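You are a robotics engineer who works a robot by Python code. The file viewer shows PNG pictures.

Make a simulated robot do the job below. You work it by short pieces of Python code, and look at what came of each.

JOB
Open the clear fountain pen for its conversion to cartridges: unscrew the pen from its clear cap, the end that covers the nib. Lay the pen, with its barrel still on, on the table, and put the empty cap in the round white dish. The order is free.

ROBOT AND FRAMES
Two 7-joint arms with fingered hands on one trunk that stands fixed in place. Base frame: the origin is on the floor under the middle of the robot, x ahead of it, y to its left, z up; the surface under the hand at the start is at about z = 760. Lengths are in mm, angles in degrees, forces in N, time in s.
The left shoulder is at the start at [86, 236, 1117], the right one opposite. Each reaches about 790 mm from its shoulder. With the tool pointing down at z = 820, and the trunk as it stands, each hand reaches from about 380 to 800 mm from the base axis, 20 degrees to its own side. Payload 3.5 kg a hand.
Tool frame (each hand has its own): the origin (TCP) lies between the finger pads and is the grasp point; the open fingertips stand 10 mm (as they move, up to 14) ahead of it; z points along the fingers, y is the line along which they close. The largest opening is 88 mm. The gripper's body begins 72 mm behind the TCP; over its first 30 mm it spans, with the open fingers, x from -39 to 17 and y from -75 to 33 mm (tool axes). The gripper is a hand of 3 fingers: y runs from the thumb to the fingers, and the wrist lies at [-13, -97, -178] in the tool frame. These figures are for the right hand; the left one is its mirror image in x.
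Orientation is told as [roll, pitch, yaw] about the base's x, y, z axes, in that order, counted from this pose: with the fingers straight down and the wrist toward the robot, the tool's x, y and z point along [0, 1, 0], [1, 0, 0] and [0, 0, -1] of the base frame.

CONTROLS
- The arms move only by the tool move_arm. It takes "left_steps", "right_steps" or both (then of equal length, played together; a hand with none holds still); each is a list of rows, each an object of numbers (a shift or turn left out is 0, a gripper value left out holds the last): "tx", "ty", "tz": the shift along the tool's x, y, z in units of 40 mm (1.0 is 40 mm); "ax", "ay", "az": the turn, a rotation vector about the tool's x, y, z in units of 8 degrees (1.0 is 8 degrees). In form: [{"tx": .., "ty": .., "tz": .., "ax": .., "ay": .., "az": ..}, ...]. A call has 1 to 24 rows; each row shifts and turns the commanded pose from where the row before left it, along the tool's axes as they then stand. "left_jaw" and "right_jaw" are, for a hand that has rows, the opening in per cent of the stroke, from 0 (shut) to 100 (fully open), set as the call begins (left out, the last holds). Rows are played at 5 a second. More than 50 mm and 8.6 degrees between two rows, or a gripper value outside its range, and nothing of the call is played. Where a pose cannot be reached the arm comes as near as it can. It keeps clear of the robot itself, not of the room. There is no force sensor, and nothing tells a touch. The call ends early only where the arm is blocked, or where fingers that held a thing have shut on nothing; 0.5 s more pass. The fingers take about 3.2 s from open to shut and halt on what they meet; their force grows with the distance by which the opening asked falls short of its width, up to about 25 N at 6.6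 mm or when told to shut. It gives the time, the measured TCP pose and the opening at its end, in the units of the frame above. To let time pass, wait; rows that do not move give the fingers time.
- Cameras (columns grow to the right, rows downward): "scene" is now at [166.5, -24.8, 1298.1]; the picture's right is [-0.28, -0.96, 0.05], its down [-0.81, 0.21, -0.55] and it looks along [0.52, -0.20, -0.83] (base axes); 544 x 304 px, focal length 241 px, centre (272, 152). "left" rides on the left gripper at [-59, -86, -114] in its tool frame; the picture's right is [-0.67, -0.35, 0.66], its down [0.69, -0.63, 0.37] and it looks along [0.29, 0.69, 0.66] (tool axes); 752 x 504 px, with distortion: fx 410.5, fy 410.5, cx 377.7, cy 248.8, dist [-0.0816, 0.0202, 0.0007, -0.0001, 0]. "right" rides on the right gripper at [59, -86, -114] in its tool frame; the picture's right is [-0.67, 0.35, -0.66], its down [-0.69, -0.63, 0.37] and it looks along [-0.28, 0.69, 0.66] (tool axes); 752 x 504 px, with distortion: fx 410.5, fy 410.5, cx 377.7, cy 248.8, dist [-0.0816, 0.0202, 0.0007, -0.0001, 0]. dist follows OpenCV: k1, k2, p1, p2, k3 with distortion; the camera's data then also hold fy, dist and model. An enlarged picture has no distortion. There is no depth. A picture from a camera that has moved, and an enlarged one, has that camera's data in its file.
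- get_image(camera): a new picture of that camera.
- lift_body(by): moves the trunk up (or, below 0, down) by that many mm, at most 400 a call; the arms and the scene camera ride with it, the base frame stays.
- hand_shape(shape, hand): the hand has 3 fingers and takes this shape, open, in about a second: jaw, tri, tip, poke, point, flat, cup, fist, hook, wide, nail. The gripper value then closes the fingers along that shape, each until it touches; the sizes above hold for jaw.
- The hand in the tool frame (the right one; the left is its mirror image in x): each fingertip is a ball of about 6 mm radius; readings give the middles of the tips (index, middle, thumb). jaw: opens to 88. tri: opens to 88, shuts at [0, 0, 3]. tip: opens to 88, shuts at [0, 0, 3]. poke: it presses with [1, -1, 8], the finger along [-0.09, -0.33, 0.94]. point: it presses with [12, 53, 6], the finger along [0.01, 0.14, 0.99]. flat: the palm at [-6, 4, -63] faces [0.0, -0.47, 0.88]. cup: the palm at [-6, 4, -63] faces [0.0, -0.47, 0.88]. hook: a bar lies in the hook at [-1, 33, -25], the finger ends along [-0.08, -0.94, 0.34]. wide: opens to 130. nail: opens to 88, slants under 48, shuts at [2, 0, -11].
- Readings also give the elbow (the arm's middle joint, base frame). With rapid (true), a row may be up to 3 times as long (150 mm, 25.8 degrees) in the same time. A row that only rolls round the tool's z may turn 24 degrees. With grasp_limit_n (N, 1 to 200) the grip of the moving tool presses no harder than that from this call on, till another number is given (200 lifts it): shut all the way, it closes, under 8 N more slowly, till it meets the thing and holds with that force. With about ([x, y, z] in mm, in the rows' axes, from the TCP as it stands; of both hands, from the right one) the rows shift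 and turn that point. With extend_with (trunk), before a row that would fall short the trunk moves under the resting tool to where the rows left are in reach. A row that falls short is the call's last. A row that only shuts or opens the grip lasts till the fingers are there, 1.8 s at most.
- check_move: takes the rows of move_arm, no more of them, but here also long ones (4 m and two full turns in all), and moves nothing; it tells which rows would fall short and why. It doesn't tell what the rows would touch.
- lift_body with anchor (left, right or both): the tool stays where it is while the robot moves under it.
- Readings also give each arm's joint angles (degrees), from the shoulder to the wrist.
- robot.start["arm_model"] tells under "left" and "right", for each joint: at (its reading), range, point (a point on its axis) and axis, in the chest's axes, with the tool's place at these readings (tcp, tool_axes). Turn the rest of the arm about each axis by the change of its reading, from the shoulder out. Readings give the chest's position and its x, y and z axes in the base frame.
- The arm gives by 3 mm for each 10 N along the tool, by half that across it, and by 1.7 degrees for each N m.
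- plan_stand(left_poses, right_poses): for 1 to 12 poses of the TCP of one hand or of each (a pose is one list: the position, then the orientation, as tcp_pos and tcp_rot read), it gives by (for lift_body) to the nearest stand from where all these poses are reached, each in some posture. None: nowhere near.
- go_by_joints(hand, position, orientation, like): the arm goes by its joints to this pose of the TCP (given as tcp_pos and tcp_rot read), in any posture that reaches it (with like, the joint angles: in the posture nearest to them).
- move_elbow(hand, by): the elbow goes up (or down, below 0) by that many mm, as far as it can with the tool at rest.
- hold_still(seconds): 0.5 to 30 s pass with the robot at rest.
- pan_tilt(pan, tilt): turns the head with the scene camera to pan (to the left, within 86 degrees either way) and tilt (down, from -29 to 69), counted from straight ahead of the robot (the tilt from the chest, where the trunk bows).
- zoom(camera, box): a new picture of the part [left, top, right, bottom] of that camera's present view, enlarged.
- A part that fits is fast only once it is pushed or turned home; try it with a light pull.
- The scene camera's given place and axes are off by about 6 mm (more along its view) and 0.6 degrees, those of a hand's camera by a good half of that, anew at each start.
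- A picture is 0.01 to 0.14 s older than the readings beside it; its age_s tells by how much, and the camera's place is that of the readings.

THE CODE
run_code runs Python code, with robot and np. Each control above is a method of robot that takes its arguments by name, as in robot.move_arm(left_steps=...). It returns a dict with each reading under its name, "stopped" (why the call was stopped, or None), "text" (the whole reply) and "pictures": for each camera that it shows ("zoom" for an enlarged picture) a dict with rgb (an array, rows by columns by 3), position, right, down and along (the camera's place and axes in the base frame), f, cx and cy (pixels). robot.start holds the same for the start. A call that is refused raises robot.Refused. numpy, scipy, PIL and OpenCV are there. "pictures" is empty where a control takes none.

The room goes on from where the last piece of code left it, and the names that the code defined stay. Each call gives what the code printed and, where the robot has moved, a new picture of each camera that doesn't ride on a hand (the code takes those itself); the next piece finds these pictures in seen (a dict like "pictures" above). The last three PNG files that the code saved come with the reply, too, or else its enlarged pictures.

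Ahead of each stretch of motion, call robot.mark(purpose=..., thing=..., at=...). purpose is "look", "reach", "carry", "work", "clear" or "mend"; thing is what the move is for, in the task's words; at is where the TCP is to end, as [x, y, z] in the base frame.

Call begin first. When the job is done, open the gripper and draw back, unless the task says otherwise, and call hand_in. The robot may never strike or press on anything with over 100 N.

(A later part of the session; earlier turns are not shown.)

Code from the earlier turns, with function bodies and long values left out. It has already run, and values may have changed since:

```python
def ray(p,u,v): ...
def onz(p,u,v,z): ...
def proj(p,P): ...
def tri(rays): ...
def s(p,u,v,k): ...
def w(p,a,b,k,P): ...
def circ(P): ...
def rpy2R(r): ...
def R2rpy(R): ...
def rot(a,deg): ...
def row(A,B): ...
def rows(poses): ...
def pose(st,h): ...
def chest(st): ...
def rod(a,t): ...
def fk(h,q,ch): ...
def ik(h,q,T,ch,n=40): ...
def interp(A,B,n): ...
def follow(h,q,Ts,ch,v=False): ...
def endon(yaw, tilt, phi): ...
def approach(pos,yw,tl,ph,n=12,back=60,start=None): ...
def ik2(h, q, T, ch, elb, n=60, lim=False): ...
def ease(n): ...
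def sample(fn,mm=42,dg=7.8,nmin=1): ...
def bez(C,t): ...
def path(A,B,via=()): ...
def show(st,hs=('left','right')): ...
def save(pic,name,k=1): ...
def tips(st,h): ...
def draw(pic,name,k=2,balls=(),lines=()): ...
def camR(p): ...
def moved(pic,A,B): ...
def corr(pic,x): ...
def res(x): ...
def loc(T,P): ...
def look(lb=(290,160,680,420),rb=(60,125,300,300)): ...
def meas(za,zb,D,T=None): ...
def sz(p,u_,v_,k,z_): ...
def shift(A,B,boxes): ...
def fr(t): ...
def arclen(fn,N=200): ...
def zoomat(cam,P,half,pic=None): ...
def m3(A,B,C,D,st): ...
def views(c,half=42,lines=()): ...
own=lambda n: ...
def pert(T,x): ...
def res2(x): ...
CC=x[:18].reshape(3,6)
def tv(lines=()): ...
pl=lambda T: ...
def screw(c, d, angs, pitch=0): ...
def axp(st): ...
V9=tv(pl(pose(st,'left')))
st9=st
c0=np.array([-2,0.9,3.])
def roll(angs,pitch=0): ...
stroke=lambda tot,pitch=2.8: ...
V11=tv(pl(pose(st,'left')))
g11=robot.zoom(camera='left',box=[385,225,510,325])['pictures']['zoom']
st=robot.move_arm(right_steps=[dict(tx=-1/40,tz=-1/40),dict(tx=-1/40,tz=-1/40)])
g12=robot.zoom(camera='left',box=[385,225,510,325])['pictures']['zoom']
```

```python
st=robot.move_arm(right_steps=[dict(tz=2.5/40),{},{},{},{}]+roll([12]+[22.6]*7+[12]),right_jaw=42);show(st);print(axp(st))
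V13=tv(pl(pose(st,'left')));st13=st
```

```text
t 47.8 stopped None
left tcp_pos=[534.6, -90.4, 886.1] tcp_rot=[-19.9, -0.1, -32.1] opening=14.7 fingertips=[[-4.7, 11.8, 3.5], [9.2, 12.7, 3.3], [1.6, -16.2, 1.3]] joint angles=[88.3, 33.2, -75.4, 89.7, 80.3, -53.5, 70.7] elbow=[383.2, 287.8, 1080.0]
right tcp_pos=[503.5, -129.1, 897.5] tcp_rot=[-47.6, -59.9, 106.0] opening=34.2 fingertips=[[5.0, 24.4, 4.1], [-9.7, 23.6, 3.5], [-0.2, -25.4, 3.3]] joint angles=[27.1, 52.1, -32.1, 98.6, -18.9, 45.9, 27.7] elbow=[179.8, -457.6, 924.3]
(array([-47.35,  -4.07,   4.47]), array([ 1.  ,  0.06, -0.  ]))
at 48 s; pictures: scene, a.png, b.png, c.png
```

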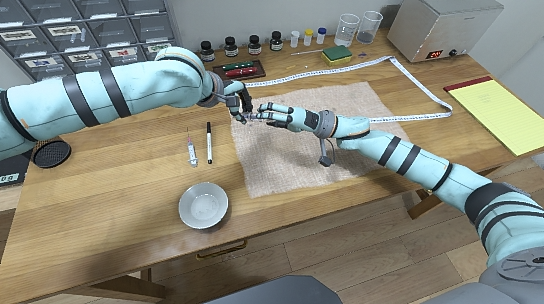

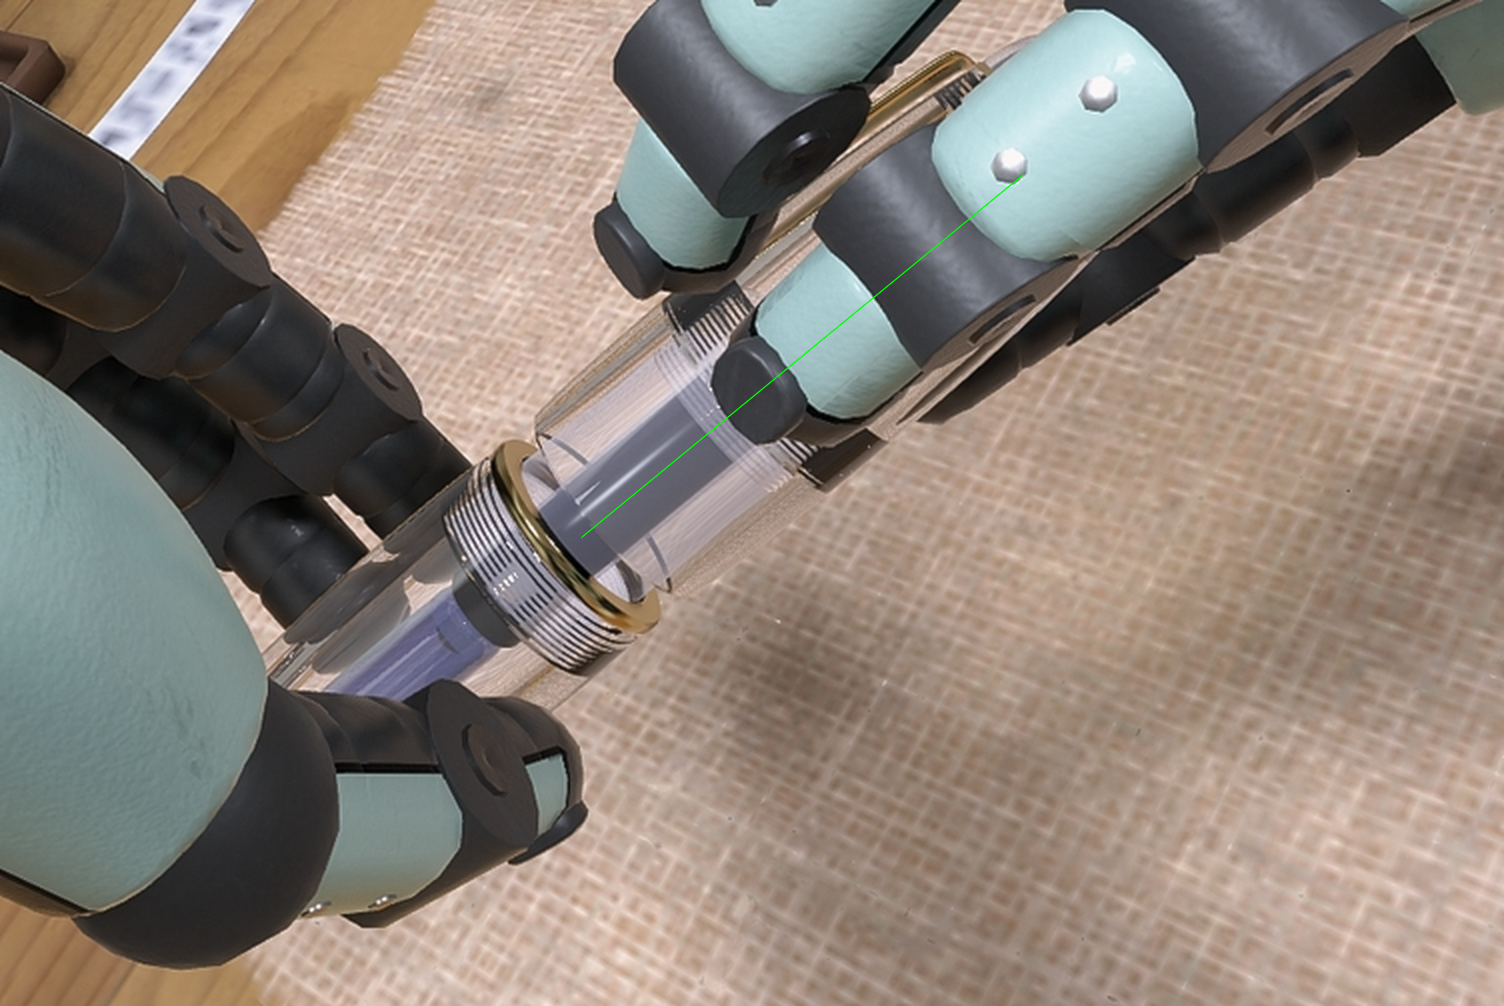

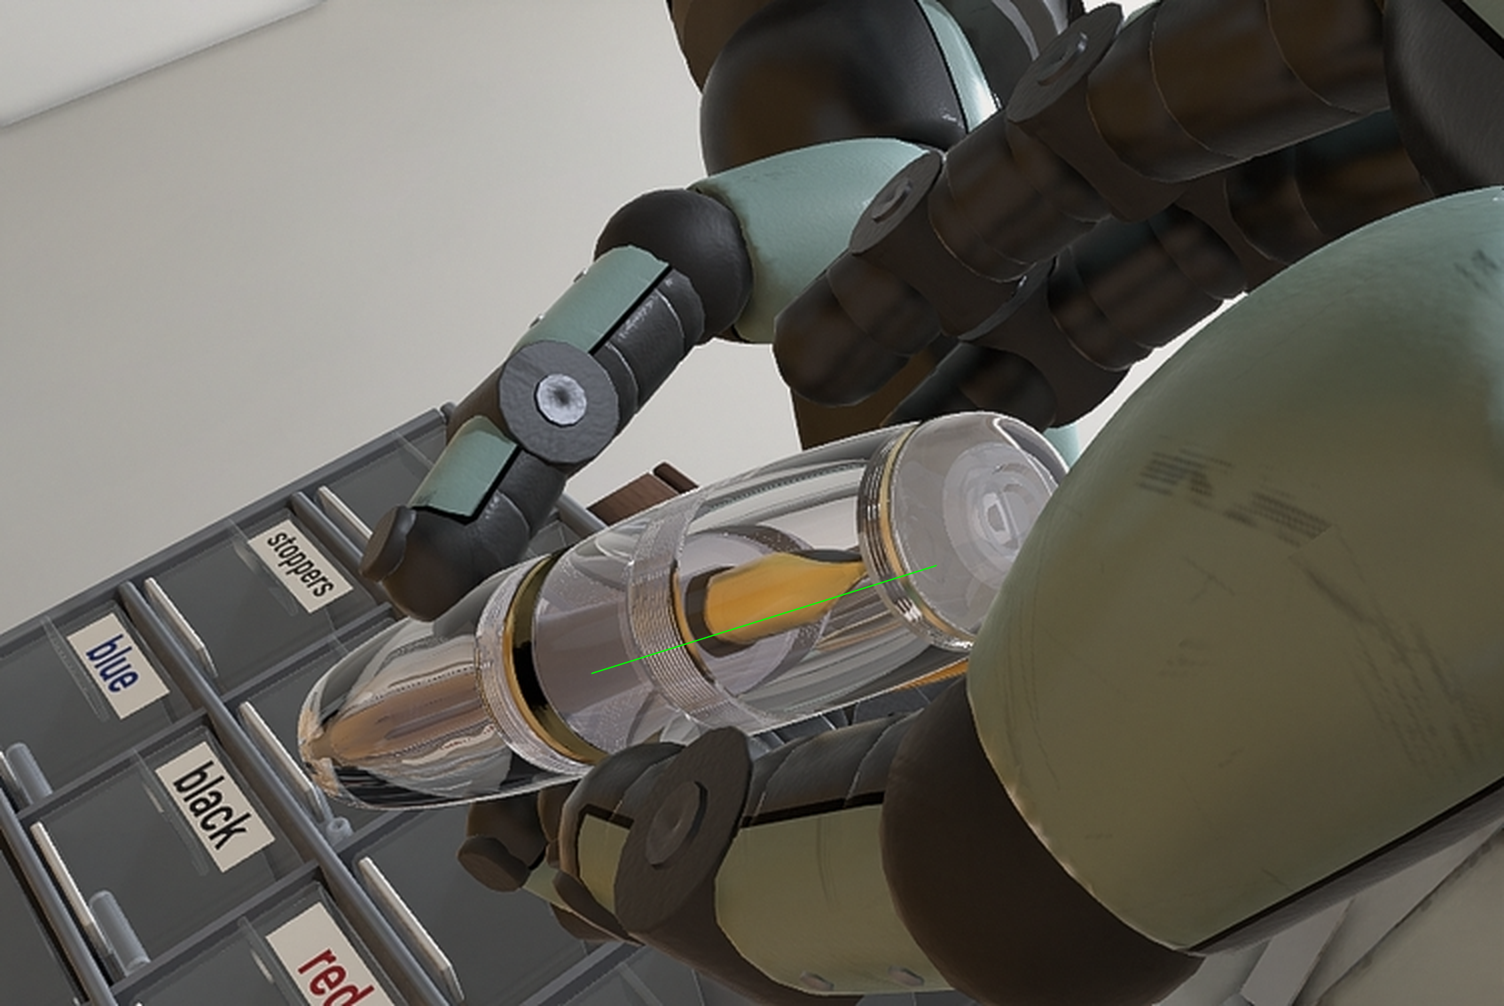

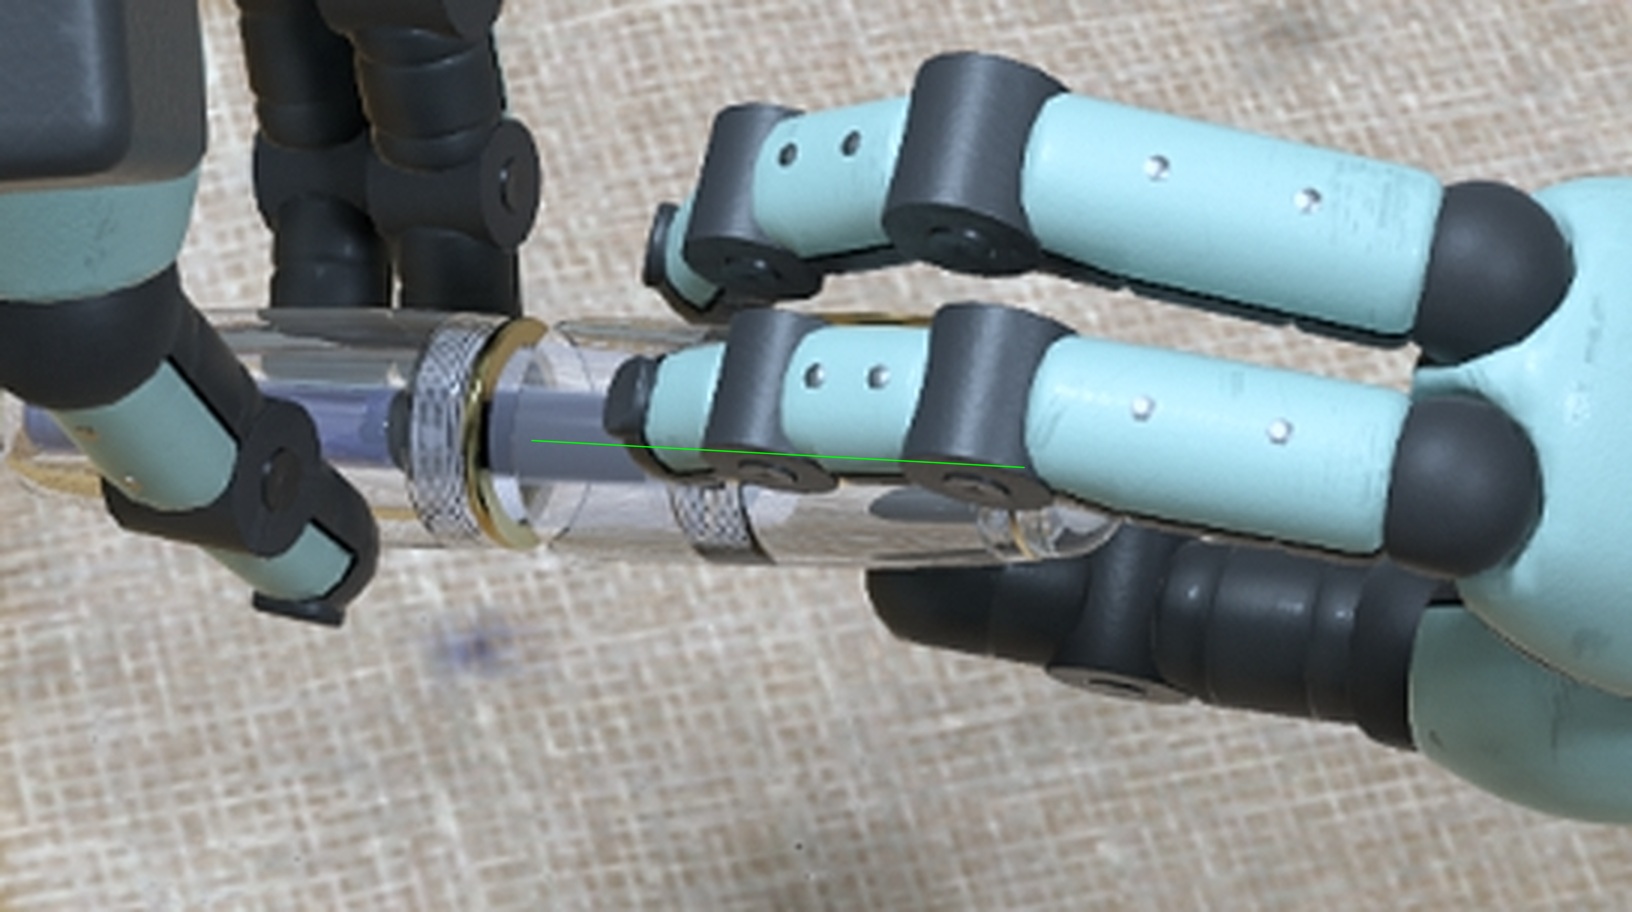

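```python
Q=m3(*V13,dict(ring=((582,533),(592,663),(523,433)),top=((1046,150),(952,533),(1040,462))),st)
r0=roll([-5])[0];r0['tx']+=-1.3/40;r0['ty']+=-.6/40
st=robot.move_arm(right_steps=[r0,{},{},{},{},{}],right_jaw=0,grasp_limit_n=14);show(st);print(axp(st))
assert 13<st['right_opening']<20
c0=np.array([-1.2,0.4,3]);cl=c0
c=robot.check_move(right_steps=stroke(179));print(c['text']);assert 'every row' in c['text']
st=robot.move_arm(right_steps=stroke(178,3.2));show(st);print(axp(st))
V14=tv(pl(pose(st,'left')));st14=st
g14=robot.zoom(camera='left',box=[385,225,510,325])['pictures']['zoom'];save(g14,'a.png',2)
```

```text
ring [ 523.49 -104.9   888.84] [0.5 0.4 0.5] L [-18.03  -1.7    3.61] R [-2.91  1.41 32.4 ]
top [ 496.12 -144.09  904.53] [0.4 0.6 0.3] L [-68.27  -4.03   5.1 ] R [ -2.94  -0.13 -17.89]
50.313729577750074 yaw -34.92732047720269 tilt 18.171135156389497 inR [0.   0.03 1.  ] inL [ 1.    0.05 -0.03]
t 49.4 stopped None
left tcp_pos=[534.7, -90.6, 885.8] tcp_rot=[-19.9, -0.1, -32.1] opening=14.7 fingertips=[[-4.7, 11.8, 3.5], [9.2, 12.7, 3.3], [1.6, -16.2, 1.3]] joint angles=[88.3, 33.2, -75.5, 89.7, 80.2, -53.5, 70.8] elbow=[383.2, 287.8, 1080.0]
right tcp_pos=[505.4, -129.6, 897.1] tcp_rot=[-52.7, -56.1, 112.1] opening=14.0 fingertips=[[4.7, 12.8, 4.3], [-9.3, 12.1, 4.0], [-1.0, -15.4, 1.7]] joint angles=[28.8, 52.8, -33.0, 97.1, -21.8, 48.9, 25.3] elbow=[187.7, -456.7, 929.6]
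(array([-46.64,  -2.53,   4.2 ]), array([ 1.  ,  0.06, -0.  ]))
every row is in reach
right fingertips at the last pose, as now bent (base frame): [[515.0, -137.0, 888.0], [503.0, -132.0, 884.0], [504.0, -122.0, 910.0]]
t 53.2 stopped None
left tcp_pos=[534.8, -90.6, 885.8] tcp_rot=[-19.9, -0.1, -32.1] opening=14.7 fingertips=[[-4.8, 12.8, 3.9], [9.2, 12.7, 3.3], [-0.1, -15.5, 2.0]] joint angles=[88.3, 33.2, -75.5, 89.7, 80.2, -53.5, 70.8] elbow=[383.2, 287.8, 1080.0]
right tcp_pos=[506.7, -132.7, 898.9] tcp_rot=[50.9, 57.8, -70.2] opening=13.7 fingertips=[[7.0, 13.3, 4.1], [-9.3, 12.1, 4.0], [-0.5, -14.0, 2.0]] joint angles=[69.8, 72.2, -70.4, 129.5, -152.0, 63.8, -1.1] elbow=[271.1, -473.9, 1092.4]
(array([-48.98,  -2.16,   5.76]), array([ 1.  ,  0.06, -0.  ]))
at 53 s; pictures: scene, b.png, c.png, a.png
```

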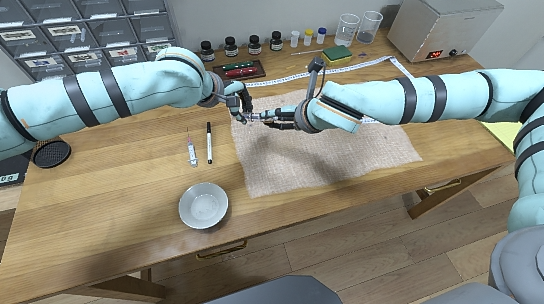

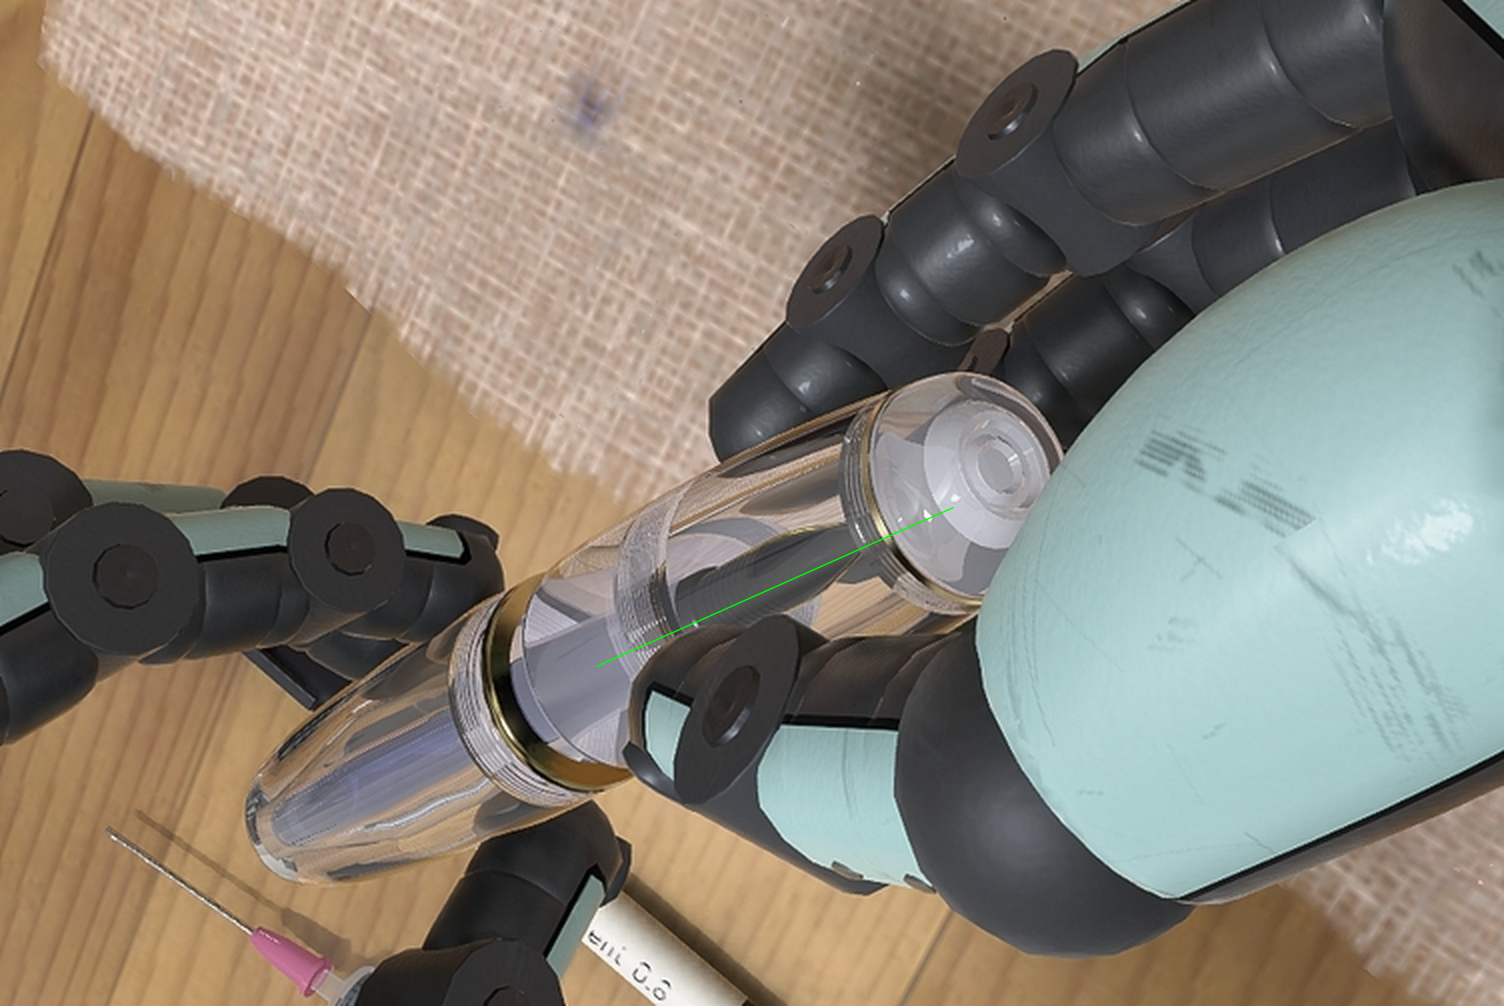

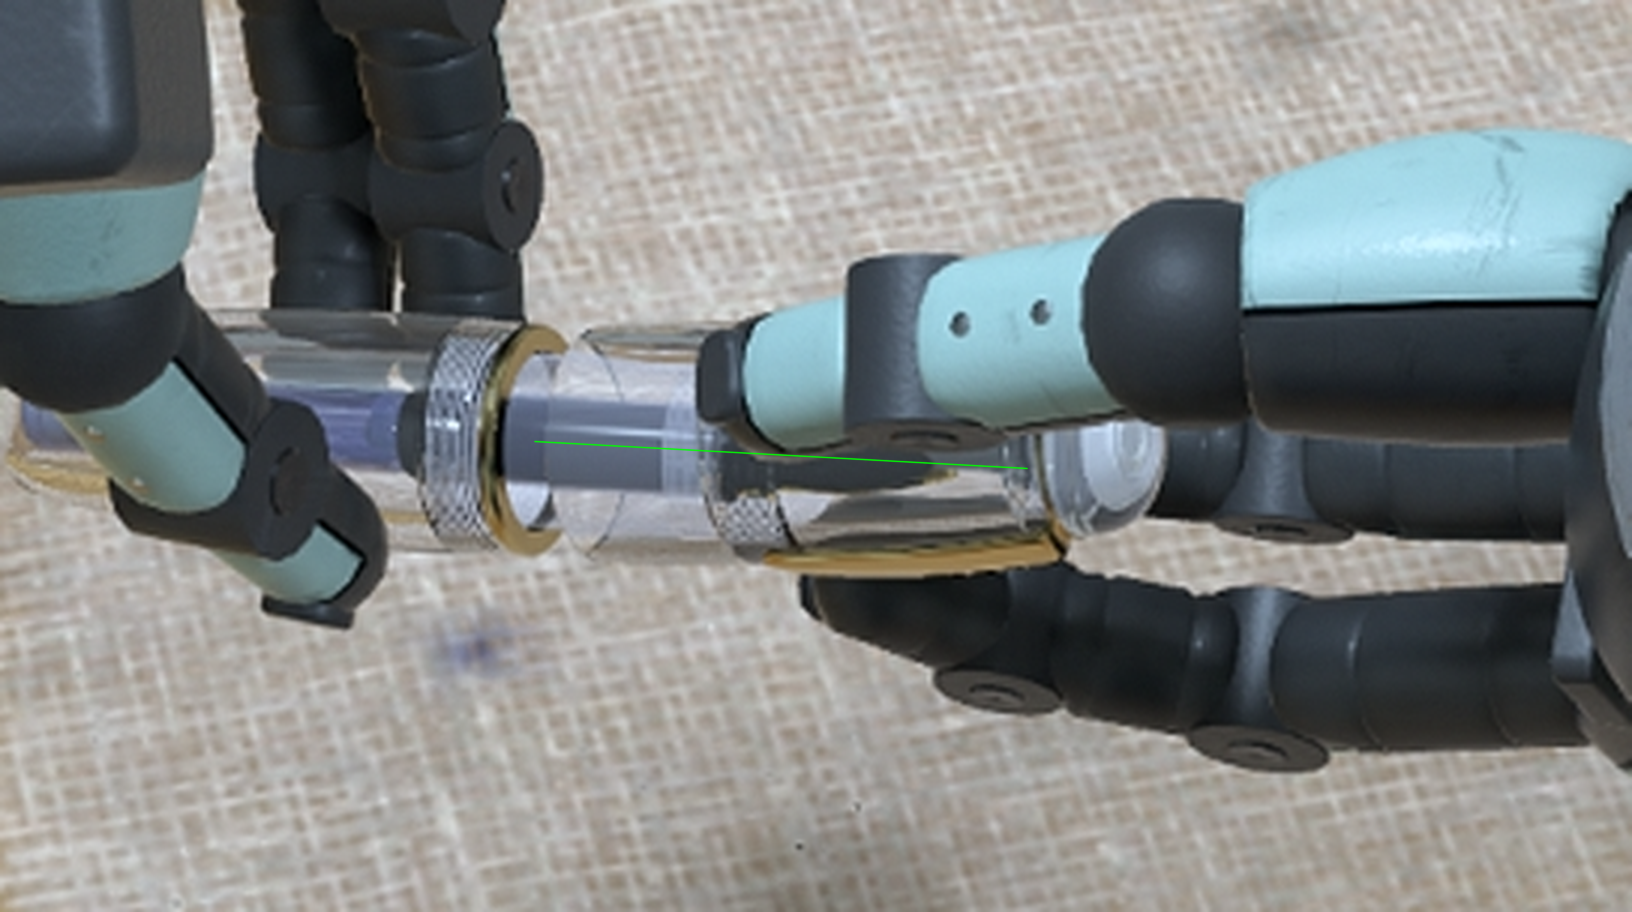

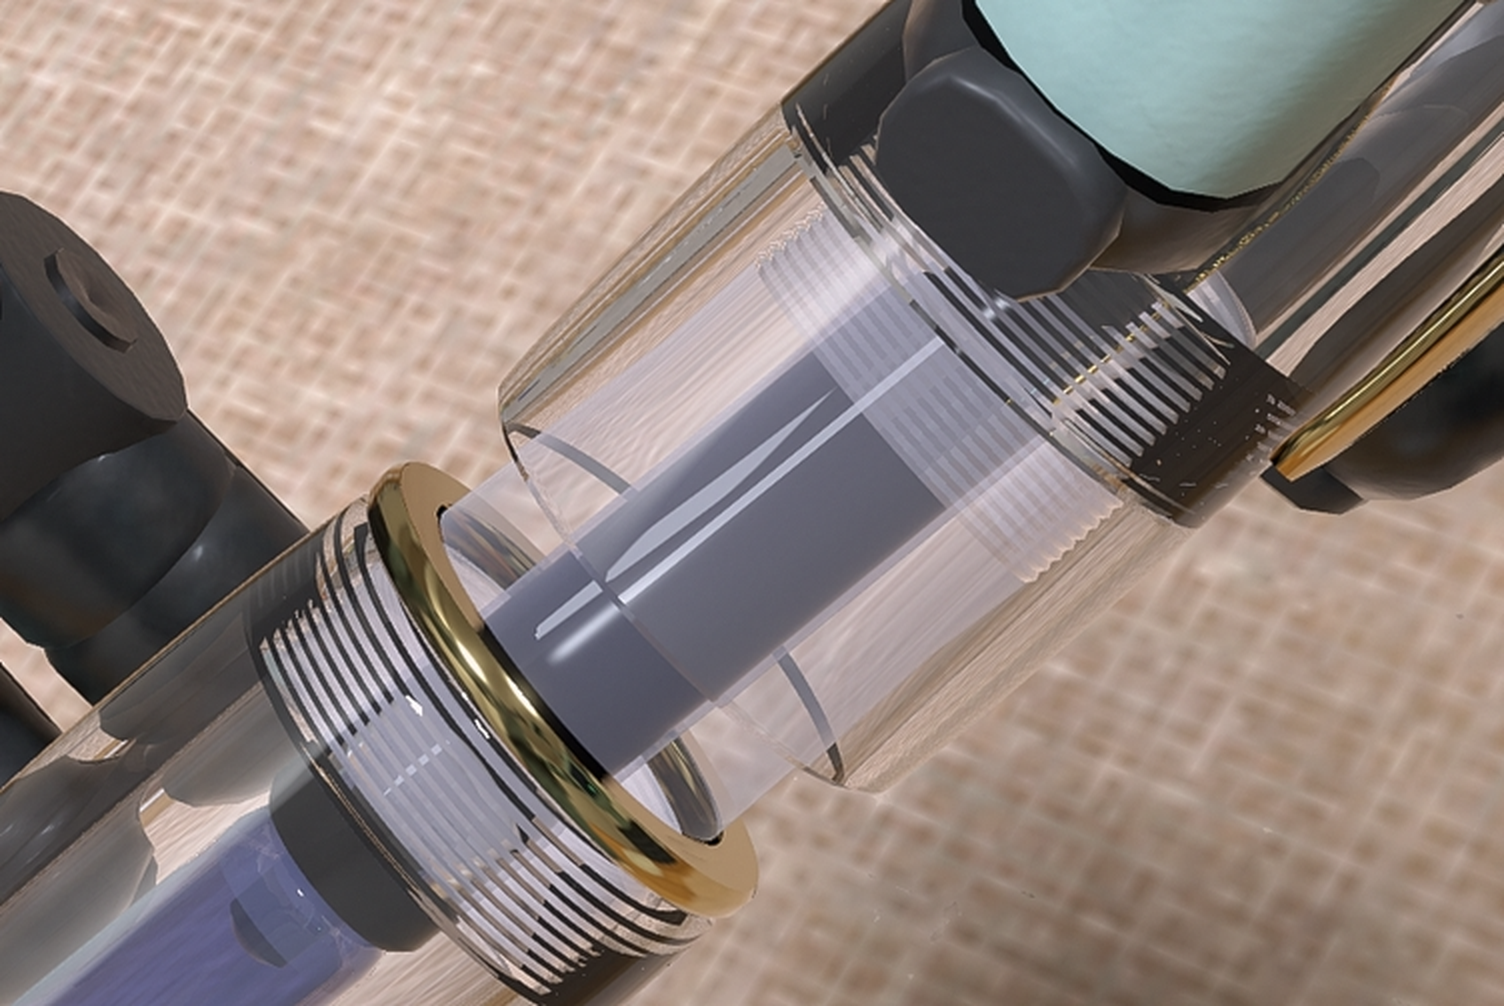

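```python
st=robot.move_arm(right_steps=[dict(tz=-1.5/40),dict(tz=-1.5/40)]);show(st);print(axp(st))
V15=tv(pl(pose(st,'left')));st15=st
g15=robot.zoom(camera='left',box=[385,225,510,325])['pictures']['zoom'];save(g15,'a.png',2)
```

```text
t 53.9 stopped None
left tcp_pos=[534.6, -90.6, 886.0] tcp_rot=[-19.9, -0.1, -32.1] opening=14.7 fingertips=[[-4.2, 11.7, 4.2], [9.2, 12.7, 3.3], [-0.1, -15.5, 2.0]] joint angles=[88.3, 33.2, -75.5, 89.7, 80.2, -53.5, 70.8] elbow=[383.2, 287.8, 1080.0]
right tcp_pos=[504.1, -134.5, 898.8] tcp_rot=[50.8, 57.9, -70.1] opening=13.3 fingertips=[[7.0, 13.3, 4.1], [-9.2, 10.4, 3.6], [0.2, -14.4, 1.9]] joint angles=[69.6, 72.7, -70.2, 129.9, -151.9, 63.7, -1.1] elbow=[268.9, -475.5, 1094.9]
(array([-51.52,  -3.24,   6.99]), array([ 1.  ,  0.05, -0.  ]))
at 54 s; pictures: scene, b.png, c.png, a.png
```

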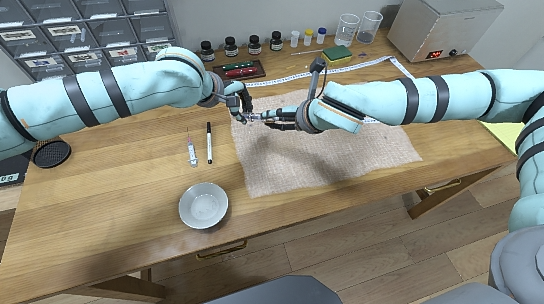

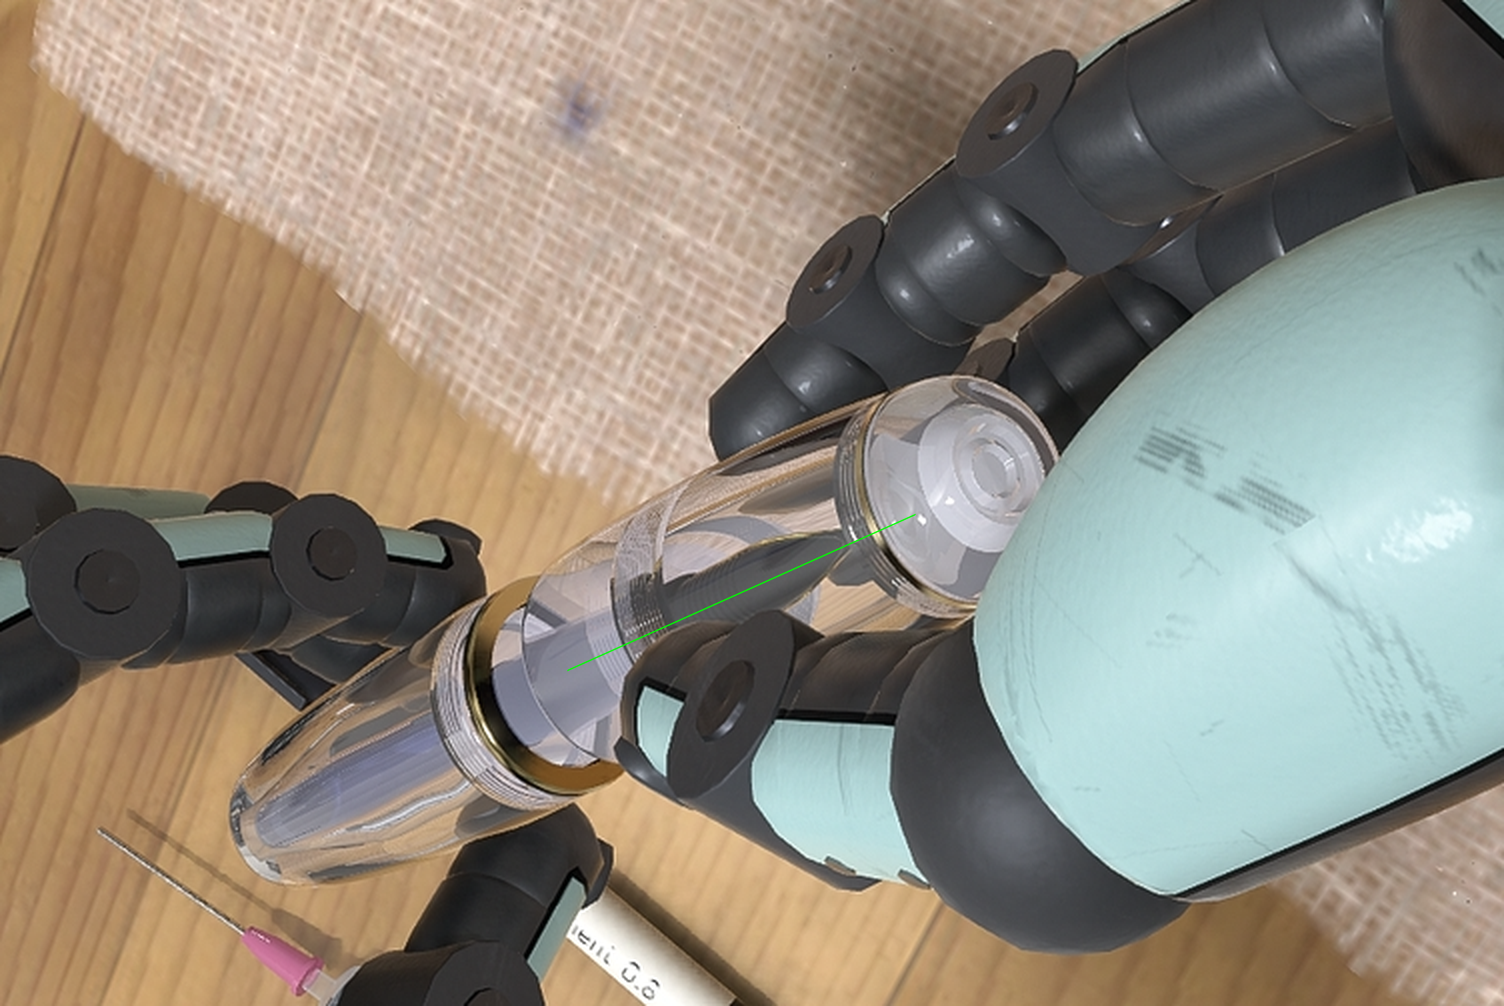

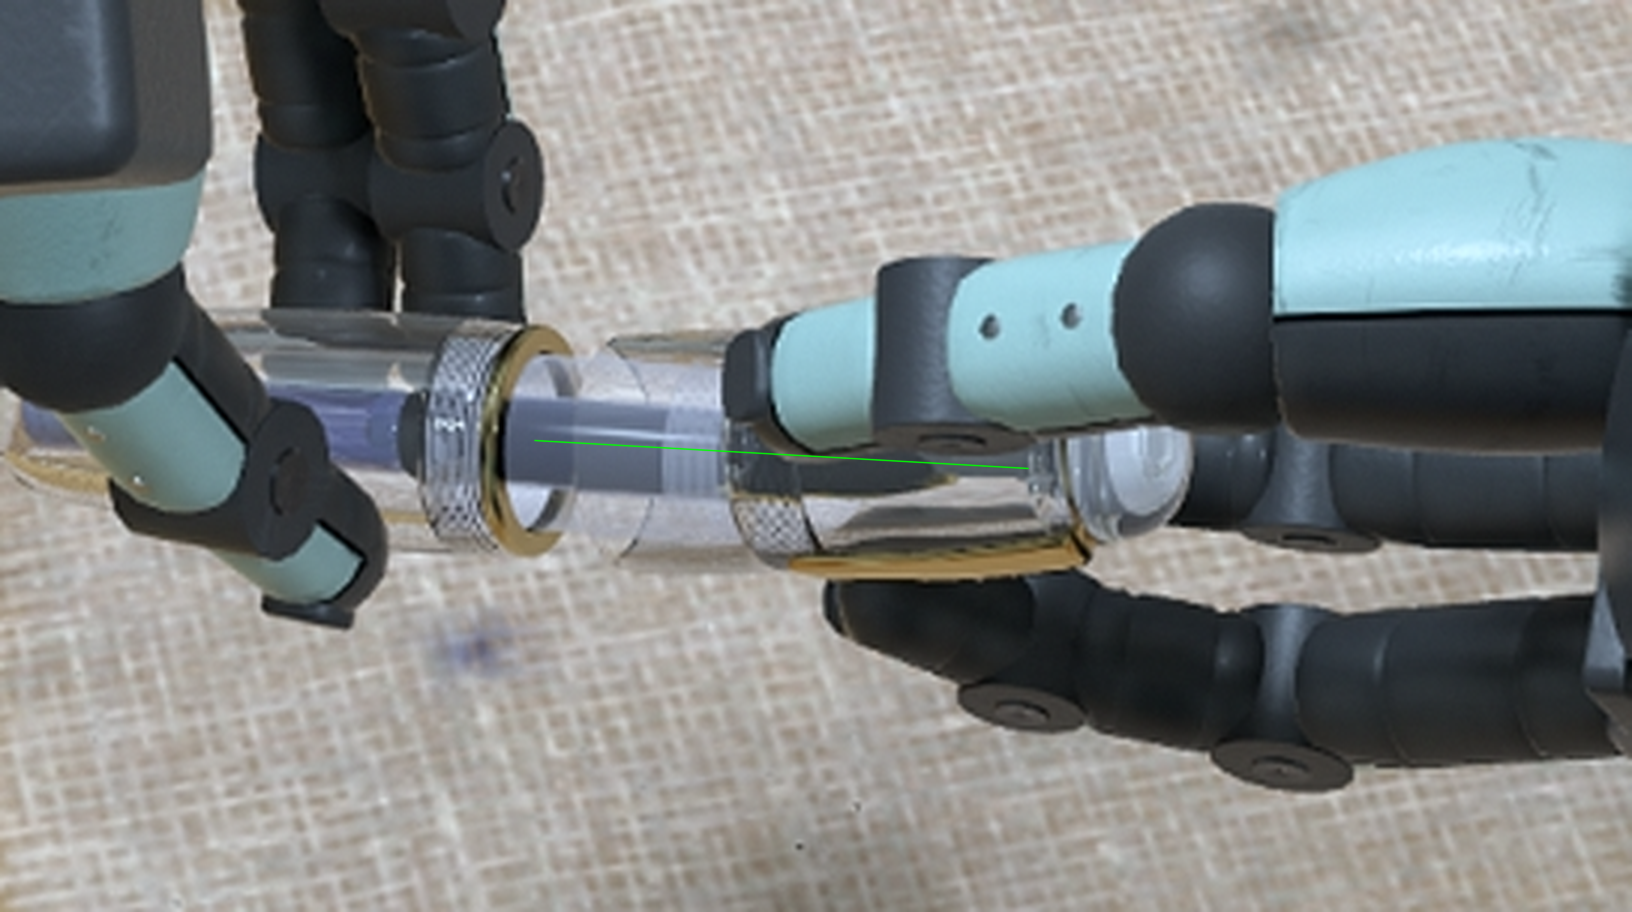

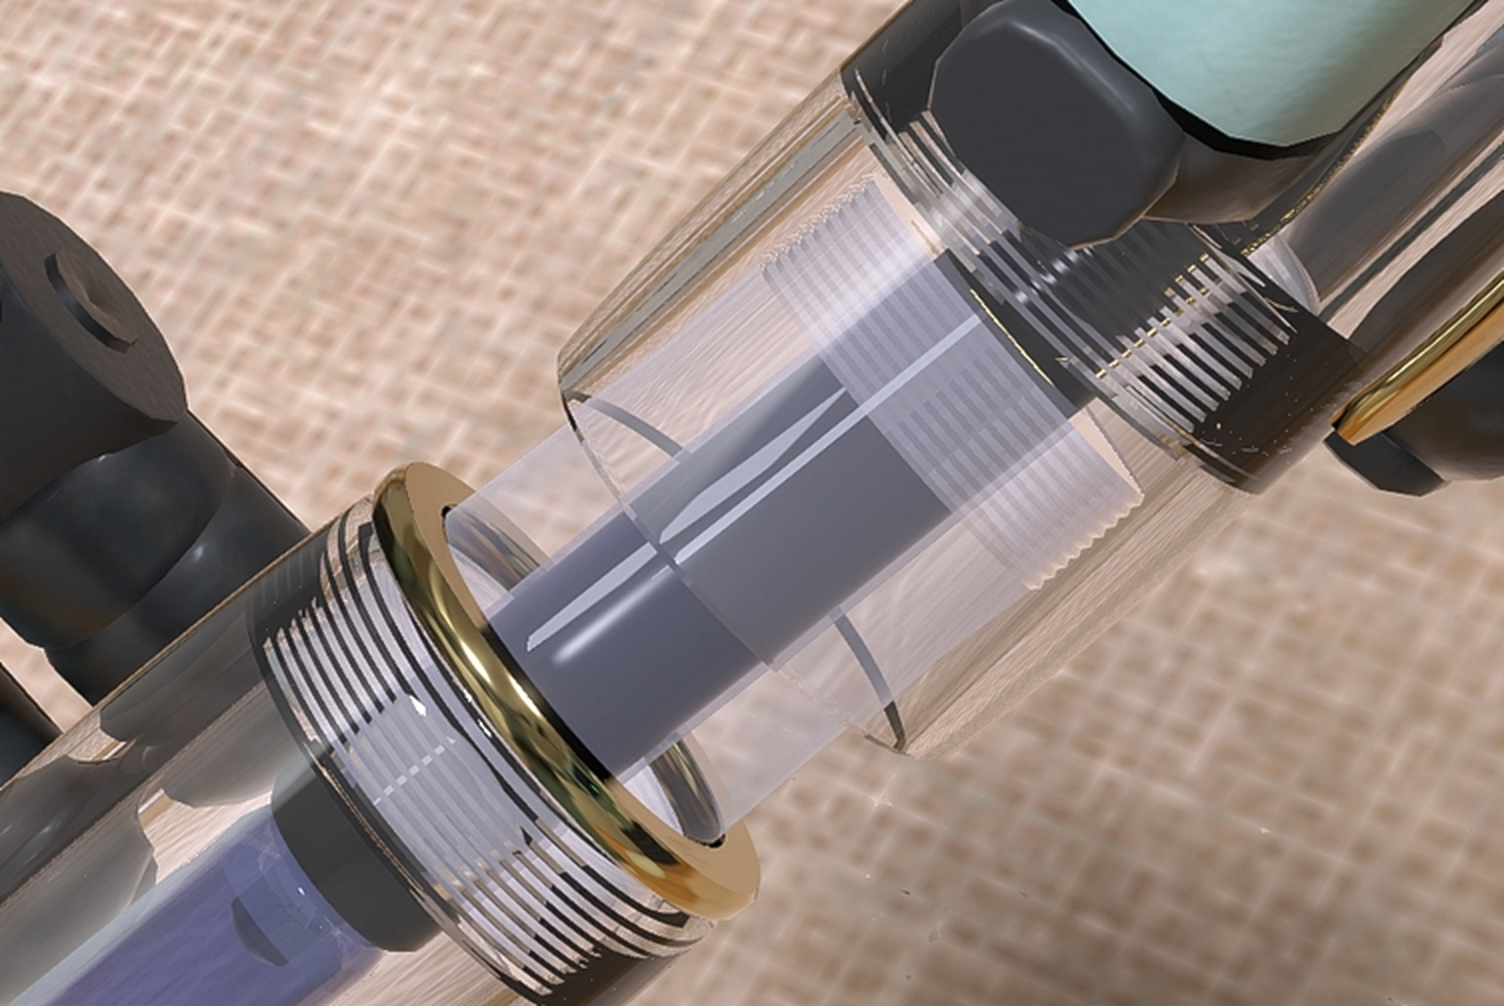

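```python
TR=pose(st,'right')
robot.mark(purpose='work',thing='clear cap',at=(TR[0]-52*TR[1][:,2]).round(1).tolist())
st=robot.move_arm(right_steps=[dict(tz=-d/40) for d in(3,5,7,9,10,10,8)]);show(st)
SB=[232,96,312,141]
V16=tv(pl(pose(st,'left')));st16=st
```

```text
t 55.6 stopped None
left tcp_pos=[534.5, -90.6, 886.1] tcp_rot=[-19.9, -0.1, -32.1] opening=14.7 fingertips=[[-4.2, 11.7, 4.2], [9.2, 12.7, 3.3], [-0.1, -15.5, 2.0]] joint angles=[88.3, 33.2, -75.4, 89.7, 80.3, -53.5, 70.7] elbow=[383.2, 287.8, 1080.0]
right tcp_pos=[476.0, -174.1, 918.0] tcp_rot=[50.9, 57.9, -70.4] opening=13.3 fingertips=[[7.0, 13.3, 4.1], [-9.2, 10.4, 3.6], [0.2, -14.4, 1.9]] joint angles=[66.5, 84.2, -67.5, 137.1, -146.9, 58.7, -1.7] elbow=[220.9, -507.6, 1123.4]
at 56 s; pictures: scene, a.png, b.png, c.png
```

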